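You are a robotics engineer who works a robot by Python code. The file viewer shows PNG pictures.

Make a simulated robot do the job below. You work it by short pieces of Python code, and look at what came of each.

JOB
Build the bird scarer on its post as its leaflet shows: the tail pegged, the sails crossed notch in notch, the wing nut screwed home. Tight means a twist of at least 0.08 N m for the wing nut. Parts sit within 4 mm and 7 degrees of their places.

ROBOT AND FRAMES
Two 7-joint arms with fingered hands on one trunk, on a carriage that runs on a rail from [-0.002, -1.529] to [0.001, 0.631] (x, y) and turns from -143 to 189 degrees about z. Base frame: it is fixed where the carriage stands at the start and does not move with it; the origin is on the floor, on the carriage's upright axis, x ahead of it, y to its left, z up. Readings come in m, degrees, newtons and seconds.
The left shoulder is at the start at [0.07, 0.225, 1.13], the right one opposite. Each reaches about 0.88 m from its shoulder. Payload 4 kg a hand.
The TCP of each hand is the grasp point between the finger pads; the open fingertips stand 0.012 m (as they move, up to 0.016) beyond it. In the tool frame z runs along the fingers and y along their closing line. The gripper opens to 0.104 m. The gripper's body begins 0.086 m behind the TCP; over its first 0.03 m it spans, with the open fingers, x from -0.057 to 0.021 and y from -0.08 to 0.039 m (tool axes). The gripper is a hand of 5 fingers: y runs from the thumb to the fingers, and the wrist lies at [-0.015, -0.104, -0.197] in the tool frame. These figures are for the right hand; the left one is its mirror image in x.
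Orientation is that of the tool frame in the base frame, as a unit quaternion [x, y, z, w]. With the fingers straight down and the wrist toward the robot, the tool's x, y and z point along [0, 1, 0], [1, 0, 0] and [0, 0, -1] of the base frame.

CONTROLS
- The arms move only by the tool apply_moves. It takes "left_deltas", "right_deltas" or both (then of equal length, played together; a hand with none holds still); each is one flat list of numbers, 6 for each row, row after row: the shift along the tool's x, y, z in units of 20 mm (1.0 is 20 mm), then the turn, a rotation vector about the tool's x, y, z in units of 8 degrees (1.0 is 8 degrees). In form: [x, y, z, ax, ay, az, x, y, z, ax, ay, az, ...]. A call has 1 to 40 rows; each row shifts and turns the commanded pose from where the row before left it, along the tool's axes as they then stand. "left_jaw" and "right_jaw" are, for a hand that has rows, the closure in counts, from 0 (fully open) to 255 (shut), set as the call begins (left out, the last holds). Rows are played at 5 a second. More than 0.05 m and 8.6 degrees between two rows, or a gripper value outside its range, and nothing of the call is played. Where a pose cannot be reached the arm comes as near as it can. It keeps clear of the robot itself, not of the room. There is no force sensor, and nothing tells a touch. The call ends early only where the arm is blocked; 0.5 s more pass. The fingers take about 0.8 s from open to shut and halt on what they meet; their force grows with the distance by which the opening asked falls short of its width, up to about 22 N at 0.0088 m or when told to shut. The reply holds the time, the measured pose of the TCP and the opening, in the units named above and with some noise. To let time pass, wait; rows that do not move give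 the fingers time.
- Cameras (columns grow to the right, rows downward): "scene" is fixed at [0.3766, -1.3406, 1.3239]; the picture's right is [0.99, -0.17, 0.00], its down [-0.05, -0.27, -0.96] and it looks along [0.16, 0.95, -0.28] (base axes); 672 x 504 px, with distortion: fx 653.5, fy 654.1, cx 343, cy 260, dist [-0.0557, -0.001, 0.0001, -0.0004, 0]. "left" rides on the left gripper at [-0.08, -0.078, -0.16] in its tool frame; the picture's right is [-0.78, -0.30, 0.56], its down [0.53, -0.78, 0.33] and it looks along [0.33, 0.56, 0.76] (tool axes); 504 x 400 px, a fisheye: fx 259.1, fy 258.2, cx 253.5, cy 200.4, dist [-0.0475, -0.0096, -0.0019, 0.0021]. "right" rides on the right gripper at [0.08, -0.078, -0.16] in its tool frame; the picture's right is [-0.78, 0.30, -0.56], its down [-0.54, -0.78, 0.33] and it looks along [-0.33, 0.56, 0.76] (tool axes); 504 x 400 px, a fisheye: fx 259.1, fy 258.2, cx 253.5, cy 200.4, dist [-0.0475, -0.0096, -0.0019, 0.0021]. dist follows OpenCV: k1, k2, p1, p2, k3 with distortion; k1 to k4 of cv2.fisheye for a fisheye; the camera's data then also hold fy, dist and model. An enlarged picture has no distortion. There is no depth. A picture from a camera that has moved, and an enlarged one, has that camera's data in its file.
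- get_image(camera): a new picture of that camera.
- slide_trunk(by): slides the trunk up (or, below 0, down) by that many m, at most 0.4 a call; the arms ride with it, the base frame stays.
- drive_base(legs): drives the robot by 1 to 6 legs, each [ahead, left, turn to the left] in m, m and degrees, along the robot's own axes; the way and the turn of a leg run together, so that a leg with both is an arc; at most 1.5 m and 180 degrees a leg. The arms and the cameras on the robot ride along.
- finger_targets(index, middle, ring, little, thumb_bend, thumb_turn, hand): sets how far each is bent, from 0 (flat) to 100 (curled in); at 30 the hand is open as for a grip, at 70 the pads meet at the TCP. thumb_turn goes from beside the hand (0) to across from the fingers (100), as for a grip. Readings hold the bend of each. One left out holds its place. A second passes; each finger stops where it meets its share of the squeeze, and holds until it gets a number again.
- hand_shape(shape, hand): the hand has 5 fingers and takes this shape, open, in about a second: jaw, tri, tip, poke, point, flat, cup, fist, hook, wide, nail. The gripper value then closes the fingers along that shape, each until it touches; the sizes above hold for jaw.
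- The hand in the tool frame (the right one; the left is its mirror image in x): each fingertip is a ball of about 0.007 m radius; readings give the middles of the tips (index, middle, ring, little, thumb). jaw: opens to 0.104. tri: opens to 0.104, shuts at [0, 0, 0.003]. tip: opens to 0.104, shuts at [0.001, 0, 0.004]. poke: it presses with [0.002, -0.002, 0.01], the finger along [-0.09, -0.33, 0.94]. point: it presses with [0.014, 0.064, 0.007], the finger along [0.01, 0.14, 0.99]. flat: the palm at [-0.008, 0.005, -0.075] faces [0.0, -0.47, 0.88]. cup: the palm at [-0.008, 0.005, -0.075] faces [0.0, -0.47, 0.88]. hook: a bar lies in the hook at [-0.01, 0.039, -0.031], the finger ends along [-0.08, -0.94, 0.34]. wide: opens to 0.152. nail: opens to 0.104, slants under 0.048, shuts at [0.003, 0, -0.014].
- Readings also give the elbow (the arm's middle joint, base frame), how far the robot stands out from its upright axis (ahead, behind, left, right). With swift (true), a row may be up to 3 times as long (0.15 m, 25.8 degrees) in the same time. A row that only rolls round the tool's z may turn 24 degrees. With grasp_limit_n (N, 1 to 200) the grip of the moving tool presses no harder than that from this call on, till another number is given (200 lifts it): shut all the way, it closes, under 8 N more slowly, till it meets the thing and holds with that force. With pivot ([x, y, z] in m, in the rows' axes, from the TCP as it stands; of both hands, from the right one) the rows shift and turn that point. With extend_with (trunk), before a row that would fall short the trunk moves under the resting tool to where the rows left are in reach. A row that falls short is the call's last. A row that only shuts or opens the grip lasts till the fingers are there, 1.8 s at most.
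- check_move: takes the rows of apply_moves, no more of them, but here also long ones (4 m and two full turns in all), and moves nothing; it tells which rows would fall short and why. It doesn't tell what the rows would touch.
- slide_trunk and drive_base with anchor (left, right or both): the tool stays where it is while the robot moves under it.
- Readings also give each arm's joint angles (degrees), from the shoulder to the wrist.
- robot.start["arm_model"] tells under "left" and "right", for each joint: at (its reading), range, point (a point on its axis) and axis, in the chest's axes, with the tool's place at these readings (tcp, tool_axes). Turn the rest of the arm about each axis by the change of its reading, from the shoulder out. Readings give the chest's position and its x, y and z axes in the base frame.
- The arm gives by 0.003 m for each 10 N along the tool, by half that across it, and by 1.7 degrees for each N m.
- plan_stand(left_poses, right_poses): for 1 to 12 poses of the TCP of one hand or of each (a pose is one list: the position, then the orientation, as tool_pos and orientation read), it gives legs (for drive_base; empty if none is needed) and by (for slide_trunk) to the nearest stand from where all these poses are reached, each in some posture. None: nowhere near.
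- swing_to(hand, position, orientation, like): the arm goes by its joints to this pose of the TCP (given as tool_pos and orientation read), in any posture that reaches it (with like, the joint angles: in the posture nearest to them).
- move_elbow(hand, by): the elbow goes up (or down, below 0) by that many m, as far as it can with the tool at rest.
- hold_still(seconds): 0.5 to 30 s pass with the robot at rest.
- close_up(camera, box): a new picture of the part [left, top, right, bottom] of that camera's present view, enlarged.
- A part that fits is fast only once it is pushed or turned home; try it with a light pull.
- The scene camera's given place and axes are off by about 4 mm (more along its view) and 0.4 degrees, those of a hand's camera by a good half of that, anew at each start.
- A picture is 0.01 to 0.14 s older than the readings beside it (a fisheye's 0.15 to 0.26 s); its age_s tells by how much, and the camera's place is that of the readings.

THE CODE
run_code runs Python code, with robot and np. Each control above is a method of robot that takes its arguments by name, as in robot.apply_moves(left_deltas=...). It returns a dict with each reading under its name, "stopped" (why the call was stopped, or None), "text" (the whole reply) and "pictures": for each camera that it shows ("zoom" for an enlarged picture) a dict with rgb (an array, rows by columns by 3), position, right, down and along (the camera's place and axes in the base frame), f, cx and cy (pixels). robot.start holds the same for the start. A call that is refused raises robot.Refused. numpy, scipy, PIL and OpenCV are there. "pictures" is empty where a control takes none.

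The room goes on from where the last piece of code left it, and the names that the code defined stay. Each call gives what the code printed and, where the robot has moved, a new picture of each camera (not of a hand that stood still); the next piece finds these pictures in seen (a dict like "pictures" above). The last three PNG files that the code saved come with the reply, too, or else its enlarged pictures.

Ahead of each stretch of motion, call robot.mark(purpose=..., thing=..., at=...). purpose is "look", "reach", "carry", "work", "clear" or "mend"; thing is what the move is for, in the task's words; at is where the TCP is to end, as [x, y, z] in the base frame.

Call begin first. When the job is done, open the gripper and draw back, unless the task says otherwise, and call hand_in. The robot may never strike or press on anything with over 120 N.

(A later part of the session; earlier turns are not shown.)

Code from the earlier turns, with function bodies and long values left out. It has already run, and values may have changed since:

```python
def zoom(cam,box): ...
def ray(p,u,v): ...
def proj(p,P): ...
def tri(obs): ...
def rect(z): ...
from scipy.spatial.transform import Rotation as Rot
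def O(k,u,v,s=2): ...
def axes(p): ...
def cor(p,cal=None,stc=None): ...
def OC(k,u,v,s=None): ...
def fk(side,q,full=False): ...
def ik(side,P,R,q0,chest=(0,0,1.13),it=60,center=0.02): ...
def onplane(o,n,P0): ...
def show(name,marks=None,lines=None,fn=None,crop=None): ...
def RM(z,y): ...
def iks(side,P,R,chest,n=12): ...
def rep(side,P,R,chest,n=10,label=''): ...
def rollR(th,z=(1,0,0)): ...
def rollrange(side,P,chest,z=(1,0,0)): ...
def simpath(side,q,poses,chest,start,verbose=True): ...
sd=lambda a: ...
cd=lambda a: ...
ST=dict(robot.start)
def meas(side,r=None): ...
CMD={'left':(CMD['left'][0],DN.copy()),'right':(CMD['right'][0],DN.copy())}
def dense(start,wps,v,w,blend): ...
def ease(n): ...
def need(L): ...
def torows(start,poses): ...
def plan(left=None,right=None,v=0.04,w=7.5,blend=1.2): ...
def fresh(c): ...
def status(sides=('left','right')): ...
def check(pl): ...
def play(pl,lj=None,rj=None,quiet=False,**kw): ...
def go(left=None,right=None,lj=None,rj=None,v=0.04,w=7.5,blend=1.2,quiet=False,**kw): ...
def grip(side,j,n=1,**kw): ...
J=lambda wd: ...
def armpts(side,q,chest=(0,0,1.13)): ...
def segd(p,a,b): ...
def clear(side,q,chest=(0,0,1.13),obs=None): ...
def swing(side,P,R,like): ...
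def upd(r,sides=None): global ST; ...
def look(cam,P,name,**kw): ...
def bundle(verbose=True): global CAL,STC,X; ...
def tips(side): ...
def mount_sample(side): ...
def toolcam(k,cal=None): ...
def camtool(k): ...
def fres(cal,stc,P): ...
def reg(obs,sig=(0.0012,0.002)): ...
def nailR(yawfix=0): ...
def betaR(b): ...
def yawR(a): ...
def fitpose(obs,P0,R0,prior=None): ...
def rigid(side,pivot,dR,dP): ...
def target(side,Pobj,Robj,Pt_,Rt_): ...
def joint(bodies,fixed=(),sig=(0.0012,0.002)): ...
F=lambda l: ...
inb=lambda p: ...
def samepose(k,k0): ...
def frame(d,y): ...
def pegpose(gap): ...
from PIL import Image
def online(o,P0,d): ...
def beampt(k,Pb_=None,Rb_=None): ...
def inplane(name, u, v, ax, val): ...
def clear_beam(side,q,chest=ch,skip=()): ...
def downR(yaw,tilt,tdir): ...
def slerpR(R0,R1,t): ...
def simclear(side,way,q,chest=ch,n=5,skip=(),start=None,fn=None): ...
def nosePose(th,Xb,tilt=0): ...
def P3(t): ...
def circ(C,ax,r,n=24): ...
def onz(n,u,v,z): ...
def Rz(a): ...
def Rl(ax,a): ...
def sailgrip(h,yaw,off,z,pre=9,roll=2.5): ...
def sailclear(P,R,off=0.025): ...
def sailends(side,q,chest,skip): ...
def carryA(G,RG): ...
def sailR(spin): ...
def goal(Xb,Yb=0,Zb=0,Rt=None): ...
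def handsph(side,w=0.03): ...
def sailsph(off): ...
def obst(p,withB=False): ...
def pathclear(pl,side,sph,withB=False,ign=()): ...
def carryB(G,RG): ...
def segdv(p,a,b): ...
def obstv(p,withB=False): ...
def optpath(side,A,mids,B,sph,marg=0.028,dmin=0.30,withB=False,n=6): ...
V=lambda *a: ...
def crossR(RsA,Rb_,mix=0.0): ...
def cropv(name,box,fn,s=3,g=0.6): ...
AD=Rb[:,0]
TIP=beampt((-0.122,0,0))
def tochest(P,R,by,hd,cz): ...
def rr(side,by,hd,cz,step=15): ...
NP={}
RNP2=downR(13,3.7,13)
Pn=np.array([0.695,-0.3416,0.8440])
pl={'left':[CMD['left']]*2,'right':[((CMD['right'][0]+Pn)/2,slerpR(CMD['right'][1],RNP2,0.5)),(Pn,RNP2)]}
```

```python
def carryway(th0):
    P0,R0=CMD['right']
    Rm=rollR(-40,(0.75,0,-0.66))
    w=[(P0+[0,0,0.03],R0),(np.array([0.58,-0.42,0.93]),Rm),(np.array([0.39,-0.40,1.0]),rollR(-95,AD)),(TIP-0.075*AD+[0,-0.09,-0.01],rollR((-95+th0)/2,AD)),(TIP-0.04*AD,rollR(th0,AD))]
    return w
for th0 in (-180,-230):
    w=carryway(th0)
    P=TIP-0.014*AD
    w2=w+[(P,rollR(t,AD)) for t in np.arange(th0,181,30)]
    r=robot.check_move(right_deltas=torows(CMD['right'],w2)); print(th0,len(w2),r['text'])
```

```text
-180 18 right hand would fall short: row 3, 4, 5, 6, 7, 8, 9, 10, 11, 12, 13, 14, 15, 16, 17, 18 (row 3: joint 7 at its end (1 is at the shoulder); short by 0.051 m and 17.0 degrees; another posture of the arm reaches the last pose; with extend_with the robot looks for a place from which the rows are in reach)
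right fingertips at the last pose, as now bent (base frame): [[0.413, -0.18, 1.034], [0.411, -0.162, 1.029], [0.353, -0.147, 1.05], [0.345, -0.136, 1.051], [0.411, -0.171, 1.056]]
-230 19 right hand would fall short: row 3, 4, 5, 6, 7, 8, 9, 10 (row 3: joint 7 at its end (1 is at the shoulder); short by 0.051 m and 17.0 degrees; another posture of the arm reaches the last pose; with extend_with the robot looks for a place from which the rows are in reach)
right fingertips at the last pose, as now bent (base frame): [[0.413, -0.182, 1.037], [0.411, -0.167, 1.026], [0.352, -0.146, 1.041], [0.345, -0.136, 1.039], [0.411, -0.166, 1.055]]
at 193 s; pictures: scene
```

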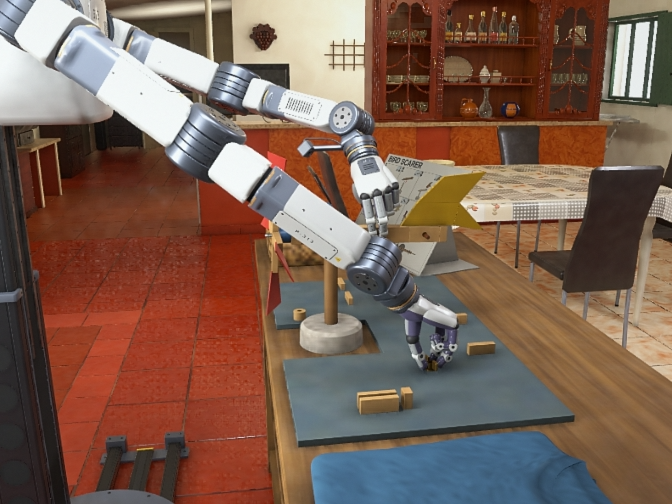

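```python
ch=np.array([0,0,1.42])
P=TIP-0.014*AD
sols=iks('right',P,rollR(0,AD),ch,n=30)
for q,pts in sols: print(np.round(q),pts[3].round(2))
for q,pts in sols[:4]:
    print('--- from',np.round(q))
    for sgn in (1,-1):
        qq=q.copy()
        for t in np.arange(0,400,10)*sgn:
            qq,e,a,pp=ik('right',P,rollR(t,AD),qq,ch)
            if e>0.002 or a>1: print('   end',t,np.round(qq)); break
            if t%30==0: print('  ',t,np.round(qq).astype(int),pp[3].round(2))
```

```text
[  -7.   33.  -54.   90. -125.  -82.  137.] [ 0.04 -0.4   1.13]
[-27. -11.   6.  90. -15.  63.   8.] [-0.06 -0.16  1.11]
[-17.  24. -36.  90.  40.  72. -33.] [-0.01 -0.35  1.11]
[ 12.  39. -83.  90.  72.  97. -50.] [ 0.13 -0.42  1.15]
--- from [  -7.   33.  -54.   90. -125.  -82.  137.]
   0 [  -3   35  -62   90 -121  -86  135] [ 0.07 -0.41  1.13]
   30 [  -3   28  -62   89 -109  -94  154] [ 0.06 -0.37  1.11]
   end 60 [  -9.   21.  -54.   95. -100.  -91.  170.]
   0 [  -3   35  -62   90 -121  -86  135] [ 0.07 -0.41  1.13]
   -30 [   6   46  -74   95 -120  -78  111] [ 0.1  -0.46  1.17]
   -60 [  12   56  -80  104 -117  -62   85] [ 0.11 -0.5   1.22]
   -90 [  12   62  -78  115 -103  -42   52] [ 0.11 -0.52  1.25]
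   -120 [  9  64 -71 125 -61 -32 -11] [ 0.1  -0.52  1.26]
   -150 [ 17  59 -77 131 -29 -52 -62] [ 0.13 -0.51  1.24]
   -180 [ 17  49 -77 131 -24 -78 -95] [ 0.14 -0.47  1.19]
   -210 [  13   38  -75  125  -35  -96 -123] [ 0.14 -0.42  1.15]
   -240 [   4   29  -68  115  -56 -101 -151] [ 0.1  -0.37  1.12]
   end -270 [ -17.   13.  -43.  104.  -91.  -80. -170.]
--- from [-27. -11.   6.  90. -15.  63.   8.]
   0 [-27  -5  -1  90  -5  62   0] [-0.07 -0.2   1.11]
   30 [-25   1 -17  89  29  65  -3] [-0.06 -0.23  1.1 ]
   60 [-24   4 -27  95  57  69   1] [-0.05 -0.24  1.1 ]
   90 [-23   5 -33 104  80  70   7] [-0.05 -0.25  1.1 ]
   120 [-24   7 -34 115 104  68  14] [-0.05 -0.26  1.1 ]
   150 [-25  11 -31 125 129  64  23] [-0.06 -0.28  1.11]
   180 [-22  26 -31 131 154  60  46] [-0.03 -0.36  1.12]
   210 [ -6  53 -51 131 157  45 100] [ 0.06 -0.49  1.2 ]
   240 [-18  53 -37 125 135  17 143] [ 0.02 -0.49  1.21]
   270 [-32  28 -10 115 138 -21 148] [-0.08 -0.38  1.15]
   300 [-31  12  -2 104 147 -44 158] [-0.09 -0.29  1.12]
   330 [-29   1   1  95 158 -57 170] [-0.07 -0.23  1.11]
   end 340 [-28.  -1.   1.  93. 162. -59. 170.]
   0 [-27  -5  -1  90  -5  62   0] [-0.07 -0.2   1.11]
   -30 [-28  11  -9  95  -6  55 -23] [-0.07 -0.29  1.12]
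   -60 [-30  22 -11 104 -14  39 -37] [-0.07 -0.35  1.14]
   -90 [-31  33 -15 115 -24  18 -47] [-0.06 -0.41  1.16]
   -120 [-22  49 -31 125 -34 -14 -52] [ 0.   -0.48  1.2 ]
   -150 [ -1  55 -57 131 -25 -47 -75] [ 0.08 -0.49  1.21]
   -180 [   8   47  -66  131  -25  -75 -101] [ 0.11 -0.46  1.18]
   -210 [   8   37  -70  125  -36  -94 -126] [ 0.12 -0.41  1.14]
   -240 [   3   29  -66  115  -57 -100 -152] [ 0.09 -0.37  1.11]
   end -270 [ -17.   13.  -42.  104.  -92.  -80. -170.]
--- from [-17.  24. -36.  90.  40.  72. -33.]
   0 [-17  24 -36  90  40  72 -33] [-0.01 -0.35  1.11]
   30 [-18  16 -35  89  50  76 -16] [-0.02 -0.31  1.1 ]
   60 [-20   9 -34  95  64  75  -3] [-0.03 -0.27  1.1 ]
   90 [-22   7 -35 104  82  72   7] [-0.04 -0.25  1.1 ]
   120 [-24   7 -34 115 104  68  14] [-0.05 -0.26  1.1 ]
   150 [-25  11 -31 125 129  64  23] [-0.06 -0.28  1.11]
   180 [-22  26 -31 131 154  60  46] [-0.03 -0.36  1.12]
   210 [ -6  53 -51 131 157  45 100] [ 0.06 -0.49  1.2 ]
   240 [-18  53 -37 125 135  17 143] [ 0.02 -0.49  1.21]
   270 [-32  28 -10 115 138 -21 148] [-0.08 -0.38  1.15]
   300 [-31  12  -2 104 147 -44 158] [-0.09 -0.29  1.12]
   330 [-29   1   1  95 158 -57 170] [-0.07 -0.23  1.11]
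   end 340 [-28.  -1.   1.  93. 162. -59. 170.]
   0 [-17  24 -36  90  40  72 -33] [-0.01 -0.35  1.11]
   -30 [-18  33 -36  95  32  60 -51] [-0.01 -0.4   1.14]
   -60 [-20  42 -34 104  29  43 -72] [-0.01 -0.44  1.17]
   -90 [-25  45 -27 115  26  18 -91] [-0.02 -0.46  1.19]
   -120 [-28  41 -22 125   6 -11 -97] [-0.04 -0.44  1.18]
   -150 [-18  45 -36 131 -15 -41 -97] [ 0.01 -0.46  1.18]
   -180 [  -2   43  -55  131  -26  -71 -109] [ 0.07 -0.44  1.16]
   -210 [   4   36  -65  125  -38  -92 -129] [ 0.1  -0.41  1.13]
   -240 [   1   28  -65  115  -57  -99 -152] [ 0.09 -0.37  1.11]
   end -270 [ -17.   13.  -42.  104.  -92.  -80. -170.]
--- from [ 12.  39. -83.  90.  72.  97. -50.]
   0 [  4  37 -71  90  65  91 -48] [ 0.09 -0.42  1.14]
   30 [-11  23 -48  89  61  85 -22] [ 0.02 -0.34  1.1 ]
   60 [-18  12 -38  95  67  78  -4] [-0.02 -0.29  1.1 ]
   90 [-22   8 -36 104  83  73   7] [-0.04 -0.26  1.1 ]
   120 [-24   8 -34 115 104  68  14] [-0.05 -0.26  1.1 ]
   150 [-25  11 -31 125 129  64  23] [-0.06 -0.28  1.11]
   180 [-22  26 -31 131 154  60  46] [-0.03 -0.36  1.12]
   210 [ -6  53 -51 131 157  45 100] [ 0.06 -0.49  1.2 ]
   240 [-18  53 -37 125 135  17 143] [ 0.02 -0.49  1.21]
   270 [-32  28 -10 115 138 -21 148] [-0.08 -0.38  1.15]
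   300 [-31  12  -2 104 147 -44 158] [-0.09 -0.29  1.12]
   330 [-29   1   1  95 158 -57 170] [-0.07 -0.23  1.11]
   end 340 [-28.  -1.   1.  93. 162. -59. 170.]
   0 [  4  37 -71  90  65  91 -48] [ 0.09 -0.42  1.14]
   -30 [ -4  43 -60  95  52  71 -65] [ 0.06 -0.45  1.16]
   -60 [ -7  51 -55 104  50  52 -86] [ 0.05 -0.48  1.19]
   -90 [ -16   54  -42  115   55   25 -115] [ 0.03 -0.49  1.21]
   -120 [ -30   37  -18  125   24  -12 -117] [-0.05 -0.43  1.17]
   -150 [ -22   40  -30  131  -11  -40 -105] [-0.01 -0.44  1.17]
   -180 [  -5   42  -52  131  -26  -70 -112] [ 0.06 -0.44  1.15]
   -210 [   3   35  -64  125  -39  -91 -130] [ 0.1  -0.41  1.13]
   -240 [   1   28  -65  115  -58  -99 -153] [ 0.08 -0.37  1.11]
   end -270 [ -17.   13.  -42.  104.  -92.  -80. -170.]
at 193 s; pictures: none, as the robot has not moved
```

```python
import re
def chk(w,side='right'):
    r=robot.check_move(**{side+'_deltas':torows(CMD[side],w)}); return r['text'].split('\n')[0]
P0,R0=CMD['right']; Pa=TIP-0.014*AD
def zz(p,y=0): return (cd(p)*cd(y),cd(p)*sd(y),-sd(p))
# variant 1: roll first
for th0 in (-200,-240):
    w=[(P0+[0,0,0.04],R0),(np.array([0.62,-0.40,0.93]),rollR(-45,zz(62))),(np.array([0.54,-0.43,0.95]),rollR(-95,zz(55))),(np.array([0.45,-0.43,0.97]),rollR(-140,zz(45))),(np.array([0.36,-0.36,1.0]),rollR(-170,zz(25))),(np.array([0.36,-0.25,1.03]),rollR((th0-170)/2,zz(10))),(TIP-0.04*AD,rollR(th0,AD))]
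    ths=np.arange(th0,241,20)
    w2=w+[(Pa,rollR(t,AD)) for t in ths]
    s=chk(w2); print('V1',th0,len(w),s); m=re.search(r'row (\d+)',s)
    if m and int(m.group(1))>len(w): print('   first short at',ths[int(m.group(1))-1-len(w)])
for th0 in (-60,-90,-120,-200):
    w=[(P0+[0,0,0.04],R0),(np.array([0.56,-0.42,0.93]),rollR(0,zz(50))),(np.array([0.38,-0.40,1.0]),rollR(0,zz(10))),(np.array([0.36,-0.25,1.03]),rollR(th0/2,zz(2))),(TIP-0.04*AD,rollR(th0,AD))]
    ths=np.arange(th0,341,20)
    w2=w+[(Pa,rollR(t,AD)) for t in ths]
    s=chk(w2); print('V2',th0,len(w),s); m=re.search(r'row (\d+)',s)
    if m and int(m.group(1))>len(w): print('   first short at',ths[int(m.group(1))-1-len(w)])
```

```text
V1 -200 7 every row is in reach
V1 -240 7 every row is in reach
V2 -60 5 every row is in reach
V2 -90 5 every row is in reach
V2 -120 5 every row is in reach
V2 -200 5 every row is in reach
at 193 s; pictures: scene
```

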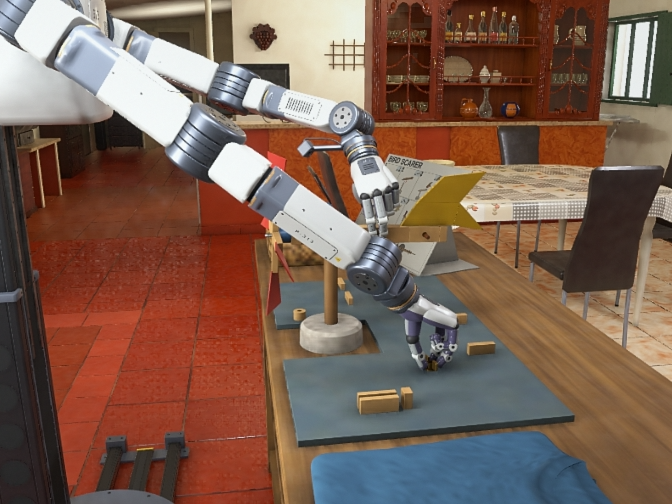

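```python
P0,R0=CMD['right']; PN0,RN0=P0.copy(),R0.copy()
robot.mark(purpose="carry",thing="wing nut",at=(TIP-0.03*AD).tolist())
pl={'right':[(P0+[0,0,d],R0) for d in (0.001,0.005,0.013,0.023,0.030)]}
play(pl,rj=255,grasp_limit_n=9)
print(tips('right'))
Pq=NP['hub']+[0,0,0.03]
look('right',Pq,'n5',mag=4)
look('scene',Pq,'n5s',mag=6)
```

```text
right P [ 0.6936 -0.3431  0.8731] dP mm [-1.4 -1.5 -0.9] dR [ 0.  -0.1 -0.2] w 0.0063 q [  59.   30. -102.   34.  125.  -13.  -34.] elb [0.3255, -0.3773, 1.2558]
t 194.4 chest [0.0, 0.0005, 1.4204] stopped None
[array([ 0.6986, -0.3321,  0.8705]), array([ 0.7079, -0.3482,  0.8685]), array([ 0.6907, -0.3689,  0.938 ]), array([ 0.6916, -0.3814,  0.943 ]), array([ 0.6828, -0.3458,  0.8701])]
at 194 s; pictures: scene, right, n5.png, n5s.png
```

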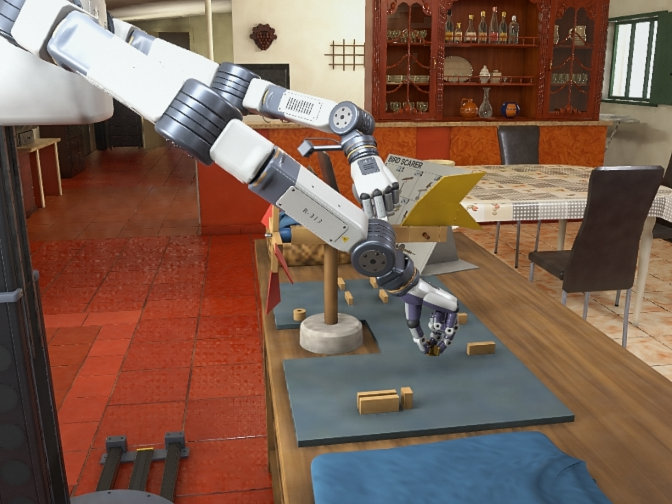

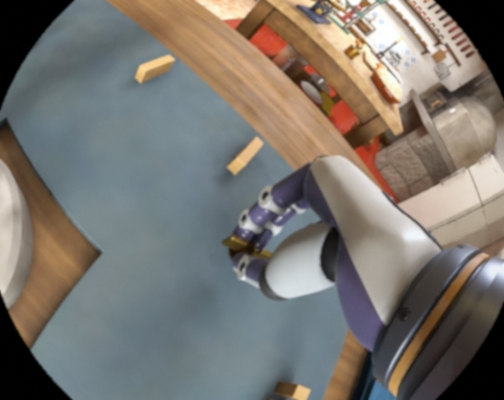

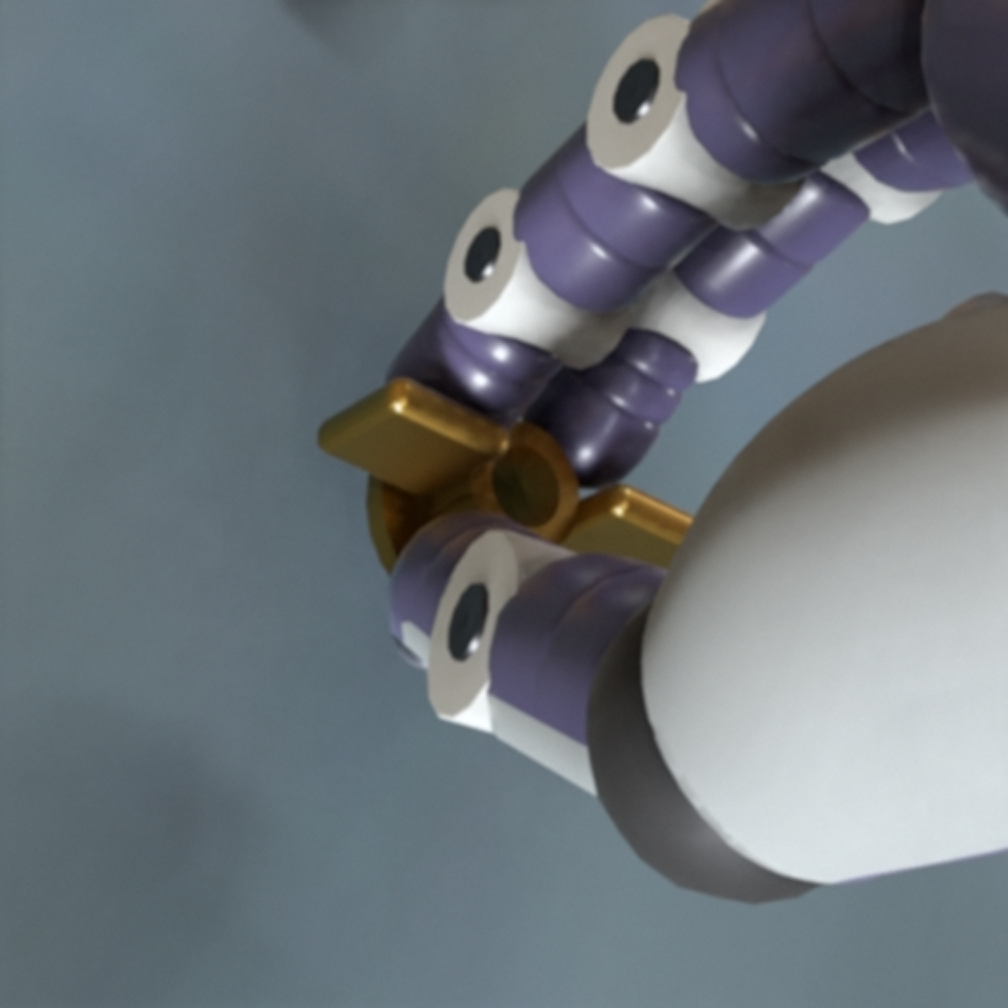

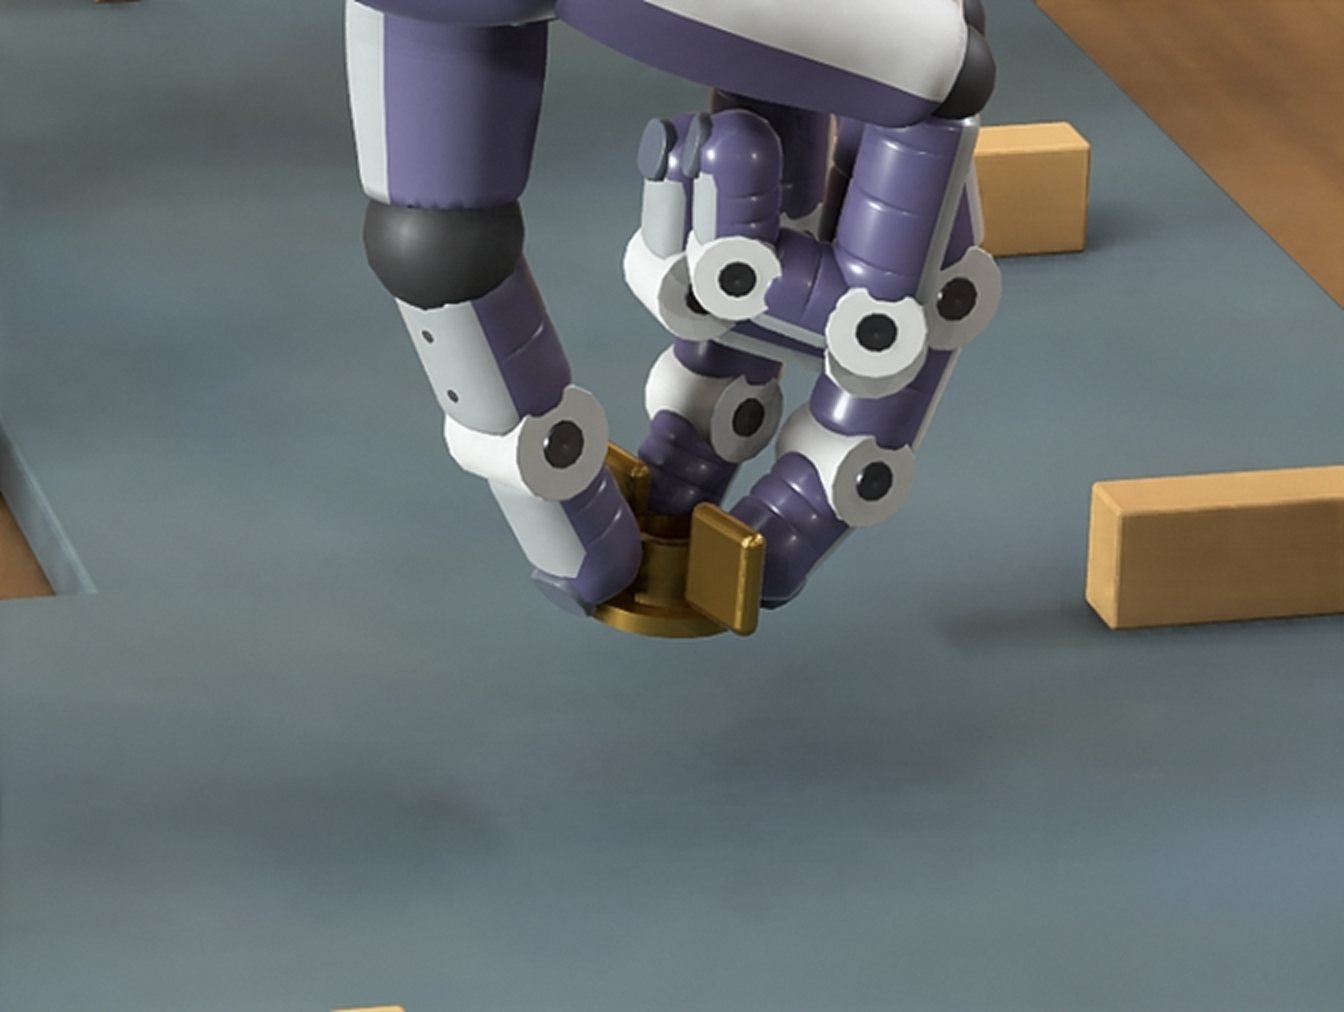

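```python
NM={'hub':(0,0,0.0132),'o1':(0.0197,0,0.0192),'i1':(0.0077,0,0.0192),'o2':(-0.0197,0,0.0192),'i2':(-0.0077,0,0.0192),'b1':(0.0202,0,0.0048),'b2':(-0.0202,0,0.0048)}
def nutlines(P,R):
    L=[circ(P+R@np.array([0,0,z]),R[:,2],r,33) for z,r in ((0,0.0115),(0.003,0.0115),(0.0132,0.0064),(0.0132,0.004))]
    for s in (1,-1):
        L.append([P+R@np.array([s*x,0,z]) for x,z in ((0.0068,0.0043),(0.0206,0.0043),(0.0206,0.0196),(0.0068,0.0196),(0.0068,0.0132))])
    return L
Rn0=Rot.from_euler('z',103,degrees=True).as_matrix()
o3=[('n3',402,363,NM['o1']),('n3',500,418,NM['i1']),('n3',329,401,NM['b1']),('n3',618,492,NM['i2']),('n3',525,468,NM['hub']),
    ('n3s',745,533,NM['o2']),('n3s',704,500,NM['i2']),('n3s',742,622,NM['b2']),('n3s',650,455,NM['i1']),('n3s',609,426,NM['o1']),('n3s',672,516,NM['hub'])]
o5=[('n5',400,399,NM['o1']),('n5',503,441,NM['i1']),('n5',321,438,NM['b1']),('n5',623,500,NM['i2']),('n5',526,486,NM['hub']),
    ('n5s',752,541,NM['o2']),('n5s',705,508,NM['i2']),('n5s',745,629,NM['b2']),('n5s',638,465,NM['i1']),('n5s',670,527,NM['hub'])]
(a,)=joint([(o3,np.array([0.696,-0.342,0.8307]),Rn0,None)])
(b,)=joint([(o5,np.array([0.696,-0.342,0.8607]),Rn0,None)])
print(a[1][:,2],b[1][:,2],CMD['right'][1][:,2])
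Pc,Rc=CMD['right']; print('in tool',Rc.T@(b[0]-Pc),Rc.T@b[1])
show('n5',lines=nutlines(*b),crop=(250,300,750,700),fn='a.png'); show('n5s',lines=nutlines(*b),crop=(500,380,900,700),fn='b.png')
for f in ('a.png','b.png'):
    im=Image.open(f); im.resize((im.width*2,im.height*2),Image.LANCZOS).save(f)
```

```text
pose [ 0.6955 -0.3424  0.8306] [  0.34   0.4  103.29]
   right91 [-0.7  0.  -1.4] [-0.01 -0.03  0.02]
   res 0 n5s (745, 629) [2.3 4.3]
pose [ 0.694  -0.3439  0.8599] [  2.86   1.27 109.93]
   right93 [-0.8  0.5 -0.1] [-0.03 -0.03  0.04]
[0.0078 0.0015 1.    ] [ 0.0458 -0.009   0.9989] [ 0.0629  0.0145 -0.9979]
in tool [-0.002  -0.0024  0.014 ] [[ 0.9924 -0.1214 -0.019 ]
 [-0.1187 -0.9871  0.107 ]
 [-0.0318 -0.1039 -0.9941]]
at 194 s; pictures: a.png, b.png
```

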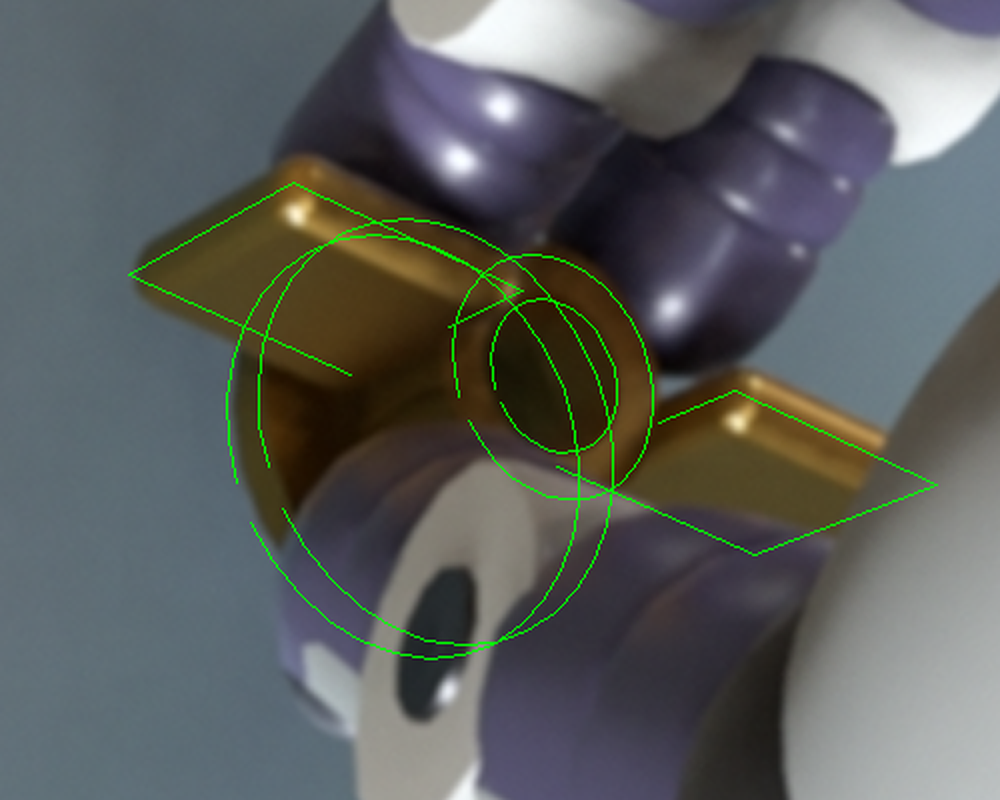

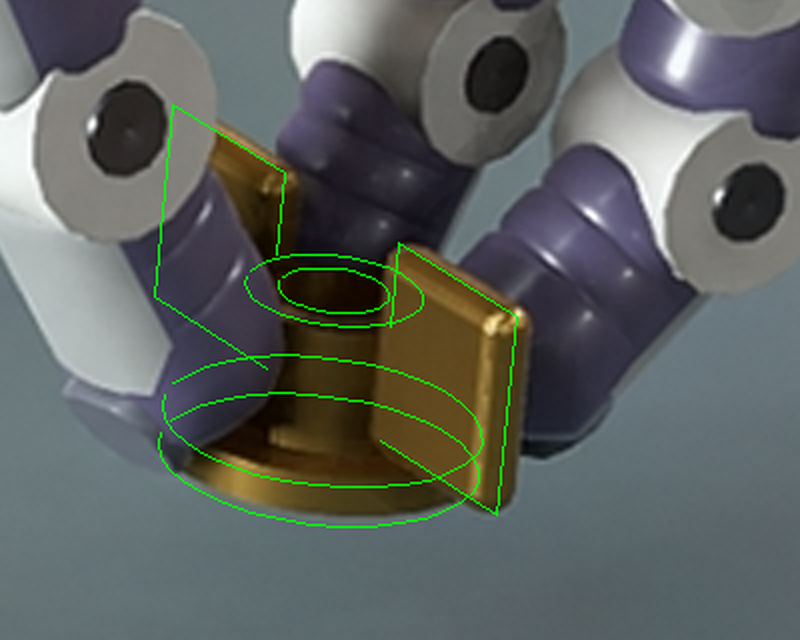

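```python
Pc,Rc=CMD['right']
NUTL=np.array([-0.001,-0.0017,0.0135]); NUTR=Rc.T@b[1]
def minrot(f):
    f=np.array(f)/np.linalg.norm(f); ax=np.cross([0,0,1],f); return Rot.from_rotvec(ax/np.linalg.norm(ax)*np.arcsin(np.linalg.norm(ax))).as_matrix()
NA=minrot(-NUTR[:,2])
def nutpose(Pf,th,ax=None):
    R=rollR(th,AD if ax is None else ax)@NA.T; return (np.array(Pf)-R@NUTL,R)
TH0=-225
w=[(np.array([0.67,-0.365,0.905]),rollR(-30,zz(75))),(np.array([0.62,-0.41,0.93]),rollR(-60,zz(62))),(np.array([0.54,-0.43,0.95]),rollR(-100,zz(55))),(np.array([0.45,-0.42,0.97]),rollR(-140,zz(45))),(np.array([0.37,-0.35,1.0]),rollR(-170,zz(25))),(np.array([0.365,-0.25,1.03]),rollR(-200,zz(10))),nutpose(TIP-0.03*AD,TH0),nutpose(TIP-0.012*AD,TH0)]
pl=plan(right=w,v=0.035,w=8.2)
print(len(pl['right']))
sph=handsph('right',0.012)+[(NUTL,0.015)]
pathclear(pl,'right',sph,withB=True,ign=('trunk',))
q=np.array(ST['right_joint angles'])
for P,R in pl['right']:
    q,e,a_,pts=ik('right',P,R,q,ch)
    d=min(min(v for k,v in obst(pts[3]+(pts[5]-pts[3])*t,True).items() if k!='trunk') for t in np.linspace(0,1,8))
    print(np.round(q).astype(int),round(e,4),round(d-0.05,3))
ths=np.arange(TH0,241,20)
print(chk(pl['right'][::3]+[nutpose(TIP,t) for t in ths]))
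check(pl) if len(pl['right'])<=40 else None
```

```text
30
[ 0.69  -0.347  0.881] (0.021, 'table', 17) wrist [ 0.57 -0.39  1.07] 0.638
[ 0.68  -0.356  0.893] (0.033, 'table', 17) wrist [ 0.56 -0.41  1.07] 0.627
[ 0.669 -0.366  0.903] (0.012, 'A', 16) wrist [ 0.54 -0.43  1.07] 0.619
[ 0.657 -0.377  0.911] (0.005, 'A', 16) wrist [ 0.53 -0.45  1.08] 0.614
[ 0.645 -0.388  0.918] (0.017, 'A', 16) wrist [ 0.51 -0.47  1.08] 0.611
[ 0.632 -0.399  0.924] (0.04, 'A', 16) wrist [ 0.5  -0.49  1.08] 0.609
[ 0.619 -0.408  0.929] (0.065, 'A', 16) wrist [ 0.49 -0.5   1.09] 0.607
[ 0.604 -0.414  0.934] (0.076, 'table', 17) wrist [ 0.49 -0.51  1.09] 0.602
[ 0.588 -0.418  0.938] (0.075, 'A', 6) wrist [ 0.48 -0.52  1.1 ] 0.595
[ 0.572 -0.422  0.942] (0.062, 'A', 6) wrist [ 0.47 -0.53  1.11] 0.587
[ 0.555 -0.426  0.946] (0.053, 'A', 6) wrist [ 0.46 -0.53  1.12] 0.578
[ 0.539 -0.428  0.95 ] (0.047, 'A', 6) wrist [ 0.45 -0.53  1.13] 0.566
[ 0.522 -0.428  0.954] (0.036, 'A', 7) wrist [ 0.44 -0.52  1.14] 0.55
[ 0.504 -0.426  0.958] (0.028, 'A', 7) wrist [ 0.42 -0.51  1.15] 0.53
[ 0.486 -0.424  0.962] (0.022, 'A', 8) wrist [ 0.41 -0.5   1.16] 0.509
[ 0.468 -0.422  0.966] (0.023, 'A', 8) wrist [ 0.39 -0.49  1.17] 0.487
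[ 0.45  -0.416  0.971] (0.019, 'A', 10) wrist [ 0.37 -0.47  1.17] 0.46
[ 0.432 -0.404  0.977] (0.02, 'A', 10) wrist [ 0.34 -0.45  1.18] 0.427
[ 0.414 -0.389  0.983] (0.031, 'A', 10) wrist [ 0.31 -0.42  1.18] 0.392
[ 0.396 -0.373  0.99 ] (0.041, 'A', 17) wrist [ 0.28 -0.39  1.18] 0.359
[ 0.381 -0.356  0.997] (0.034, 'A', 17) wrist [ 0.25 -0.36  1.18] 0.331
[ 0.371 -0.335  1.004] (0.028, 'A', 17) wrist [ 0.23 -0.33  1.18] 0.309
[ 0.368 -0.312  1.011] (0.025, 'A', 17) wrist [ 0.22 -0.29  1.17] 0.294
[ 0.367 -0.288  1.019] (0.029, 'A', 17) wrist [ 0.2  -0.25  1.17] 0.287
[ 0.366 -0.263  1.026] (0.033, 'A', 17) wrist [ 0.19 -0.22  1.16] 0.288
[ 0.368 -0.238  1.031] (0.035, 'A', 17) wrist [ 0.19 -0.18  1.15] 0.296
[ 0.372 -0.213  1.036] (0.03, 'A', 17) wrist [ 0.19 -0.14  1.15] 0.312
[ 0.379 -0.19   1.039] (0.017, 'axle', 17) wrist [ 0.2  -0.11  1.14] 0.332
[ 0.386 -0.173  1.042] (0.005, 'axle', 17) wrist [ 0.2  -0.08  1.13] 0.35
[ 0.398 -0.172  1.042] (-0.007, 'axle', 17) wrist [ 0.21 -0.08  1.13] 0.356
[ 53  33 -85  38 110 -15 -35] 0.0 0.043
[ 47  38 -70  44 106 -18 -48] 0.0 0.049
[ 40  40 -55  49 105 -22 -64] 0.0 0.058
[ 34  40 -43  51 105 -28 -77] 0.0 0.068
[ 29  40 -33  52 104 -35 -89] 0.0 0.081
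[  26   40  -25   53  103  -42 -100] 0.0 0.096
[  24   39  -19   54  101  -49 -108] 0.0 0.109
[  22   40  -15   56   98  -54 -114] 0.0 0.12
[  20   41  -12   59   96  -58 -119] 0.0 0.129
[  18   42  -11   62   94  -62 -124] 0.0 0.137
[  16   44  -10   65   92  -65 -128] 0.0 0.144
[  13   46  -10   69   91  -67 -132] 0.0 0.15
[  10   49  -11   75   90  -67 -136] 0.0 0.149
[   6   52  -11   81   89  -66 -139] 0.0 0.145
[   2   56  -12   86   87  -63 -141] 0.0 0.142
[  -2   60  -13   92   86  -60 -143] 0.0 0.14
[  -7   65  -15   99   83  -55 -143] 0.0 0.137
[ -11   72  -19  107   77  -46 -139] 0.0 0.136
[ -13   78  -25  114   63  -38 -128] 0.0 0.139
[ -14   81  -30  121   43  -35 -114] 0.0 0.149
[ -15   81  -34  127   24  -39 -104] 0.0 0.163
[ -13   78  -39  131   10  -48 -101] 0.0 0.175
[ -10   72  -45  134    0  -59 -103] 0.0 0.184
[  -6   65  -52  136  -10  -70 -107] 0.0 0.182
[  -3   58  -58  136  -19  -79 -113] 0.0 0.184
[   0   51  -63  134  -26  -88 -120] 0.0 0.186
[   2   43  -66  131  -33  -96 -128] 0.0001 0.188
[   2   35  -66  127  -40 -101 -138] 0.0001 0.19
[   1   30  -64  123  -46 -103 -145] 0.0001 0.186
[   0   28  -62  122  -46 -101 -147] 0.0001 0.174
right hand would fall short: row 32, 33 (row 32: joint 5 at its end (1 is at the shoulder); short by 0.002 m and 14.0 degrees; another posture of the arm reaches the last pose; with extend_with the robot looks for a place from which the rows are in reach)
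every row is in reach
right fingertips at the last pose, as now bent (base frame): [[0.399, -0.184, 1.043], [0.399, -0.176, 1.027], [0.331, -0.149, 1.036], [0.326, -0.14, 1.028], [0.401, -0.165, 1.049]]
at 194 s; pictures: scene
```

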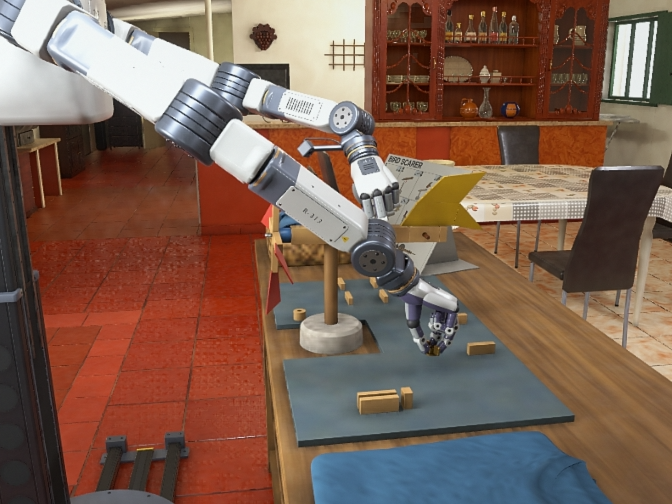

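```python
w=[(np.array([0.675,-0.395,0.905]),rollR(-24,zz(80))),(np.array([0.625,-0.445,0.93]),rollR(-55,zz(65))),(np.array([0.54,-0.465,0.94]),rollR(-100,zz(55))),(np.array([0.445,-0.45,0.95]),rollR(-140,zz(45))),(np.array([0.365,-0.37,0.965]),rollR(-168,zz(25))),(np.array([0.36,-0.255,1.0]),rollR(-200,zz(10))),nutpose(TIP-0.035*AD,TH0),nutpose(TIP-0.014*AD,TH0)]
pl=plan(right=w,v=0.035,w=8.2)
print(len(pl['right']))
pathclear(pl,'right',sph,withB=True,ign=('trunk',))
ths=np.arange(TH0,241,20)
print(chk(pl['right'][::3]+[nutpose(TIP,t) for t in ths]),len(pl['right'][::3]))
check(pl)
```

```text
31
[ 0.689 -0.357  0.883] (0.023, 'table', 17) wrist [ 0.58 -0.4   1.07] 0.64
[ 0.679 -0.382  0.897] (0.038, 'table', 17) wrist [ 0.56 -0.43  1.08] 0.633
[ 0.667 -0.401  0.908] (0.031, 'A', 16) wrist [ 0.54 -0.46  1.08] 0.628
[ 0.656 -0.414  0.914] (0.034, 'A', 16) wrist [ 0.53 -0.48  1.08] 0.625
[ 0.644 -0.426  0.92 ] (0.049, 'A', 16) wrist [ 0.52 -0.5   1.09] 0.624
[ 0.633 -0.436  0.926] (0.067, 'table', 17) wrist [ 0.51 -0.52  1.09] 0.624
[ 0.62  -0.444  0.93 ] (0.072, 'table', 17) wrist [ 0.5  -0.54  1.09] 0.624
[ 0.606 -0.45   0.932] (0.074, 'table', 17) wrist [ 0.49 -0.55  1.09] 0.621
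[ 0.591 -0.453  0.934] (0.076, 'table', 17) wrist [ 0.48 -0.55  1.1 ] 0.616
[ 0.576 -0.456  0.936] (0.079, 'table', 17) wrist [ 0.47 -0.56  1.11] 0.61
[ 0.561 -0.46   0.937] (0.081, 'table', 17) wrist [ 0.47 -0.56  1.11] 0.604
[ 0.546 -0.462  0.939] (0.083, 'table', 17) wrist [ 0.46 -0.56  1.12] 0.596
[ 0.53  -0.463  0.941] (0.075, 'A', 7) wrist [ 0.45 -0.56  1.12] 0.583
[ 0.512 -0.461  0.943] (0.066, 'A', 7) wrist [ 0.43 -0.55  1.13] 0.565
[ 0.493 -0.458  0.945] (0.057, 'A', 8) wrist [ 0.42 -0.54  1.14] 0.545
[ 0.475 -0.455  0.947] (0.052, 'A', 8) wrist [ 0.4  -0.53  1.14] 0.524
[ 0.457 -0.45   0.949] (0.053, 'A', 8) wrist [ 0.38 -0.51  1.15] 0.501
[ 0.438 -0.44   0.952] (0.053, 'A', 10) wrist [ 0.36 -0.49  1.15] 0.472
[ 0.42  -0.425  0.955] (0.053, 'A', 10) wrist [ 0.33 -0.46  1.15] 0.439
[ 0.401 -0.406  0.958] (0.061, 'A', 10) wrist [ 0.29 -0.43  1.15] 0.406
[ 0.383 -0.387  0.962] (0.071, 'A', 12) wrist [ 0.26 -0.4   1.15] 0.377
[ 0.37  -0.366  0.967] (0.064, 'A', 17) wrist [ 0.24 -0.37  1.15] 0.352
[ 0.364 -0.342  0.973] (0.054, 'A', 17) wrist [ 0.22 -0.33  1.14] 0.333
[ 0.363 -0.317  0.981] (0.045, 'A', 17) wrist [ 0.21 -0.29  1.14] 0.319
[ 0.362 -0.291  0.989] (0.047, 'A', 17) wrist [ 0.2  -0.25  1.14] 0.313
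[ 0.362 -0.265  0.998] (0.047, 'A', 17) wrist [ 0.19 -0.22  1.13] 0.313
[ 0.364 -0.238  1.009] (0.045, 'A', 17) wrist [ 0.19 -0.18  1.13] 0.317
[ 0.368 -0.212  1.022] (0.037, 'A', 17) wrist [ 0.19 -0.14  1.13] 0.325
[ 0.376 -0.189  1.034] (0.02, 'axle', 17) wrist [ 0.19 -0.1   1.13] 0.338
[ 0.383 -0.173  1.042] (0.008, 'axle', 17) wrist [ 0.2  -0.08  1.13] 0.35
[ 0.396 -0.172  1.042] (-0.005, 'axle', 17) wrist [ 0.21 -0.08  1.13] 0.356
right hand would fall short: row 33, 34 (row 33: joint 5 at its end (1 is at the shoulder); short by 0.001 m and 14.0 degrees; another posture of the arm reaches the last pose; with extend_with the robot looks for a place from which the rows are in reach) 11
every row is in reach
right fingertips at the last pose, as now bent (base frame): [[0.397, -0.184, 1.043], [0.397, -0.176, 1.027], [0.329, -0.148, 1.036], [0.323, -0.139, 1.029], [0.399, -0.164, 1.049]]
at 194 s; pictures: scene
```

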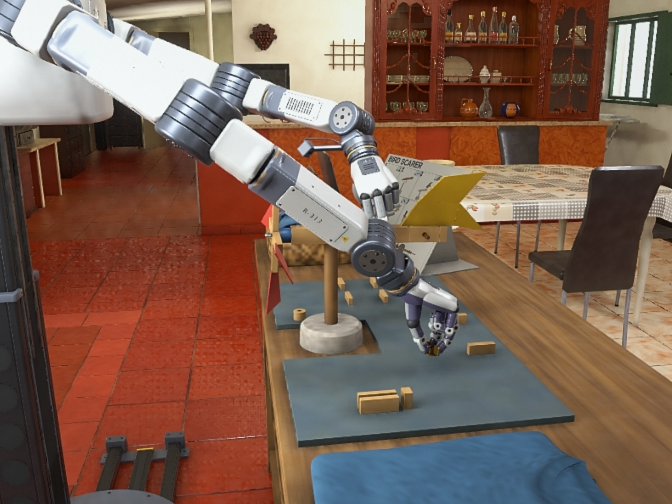

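```python
robot.mark(purpose="carry",thing="wing nut",at=w[-1][0].tolist())
play(pl)
print(tips('right'))
Pq=TIP-0.012*AD
look('right',Pq,'m1',mag=4)
look('scene',Pq,'m1s',mag=6)
look('left',Pq,'m1l',mag=5)
```

```text
right P [ 0.3949 -0.1723  1.0423] dP mm [-1.1 -0.6  0.5] dR [ 0.2 -0.  -0. ] w 0.0047 q [   7.   31.  -70.  122.  -41. -106. -142.] elb [0.1144, -0.3854, 1.1242]
t 201.1 chest [0.0002, 0.0001, 1.4201] stopped None
[array([ 0.3975, -0.1825,  1.0432]), array([ 0.3959, -0.1735,  1.0292]), array([ 0.3294, -0.1492,  1.0357]), array([ 0.3236, -0.139 ,  1.0296]), array([ 0.3999, -0.1634,  1.0494])]
at 201 s; pictures: scene, right, m1.png, m1s.png, m1l.png
```

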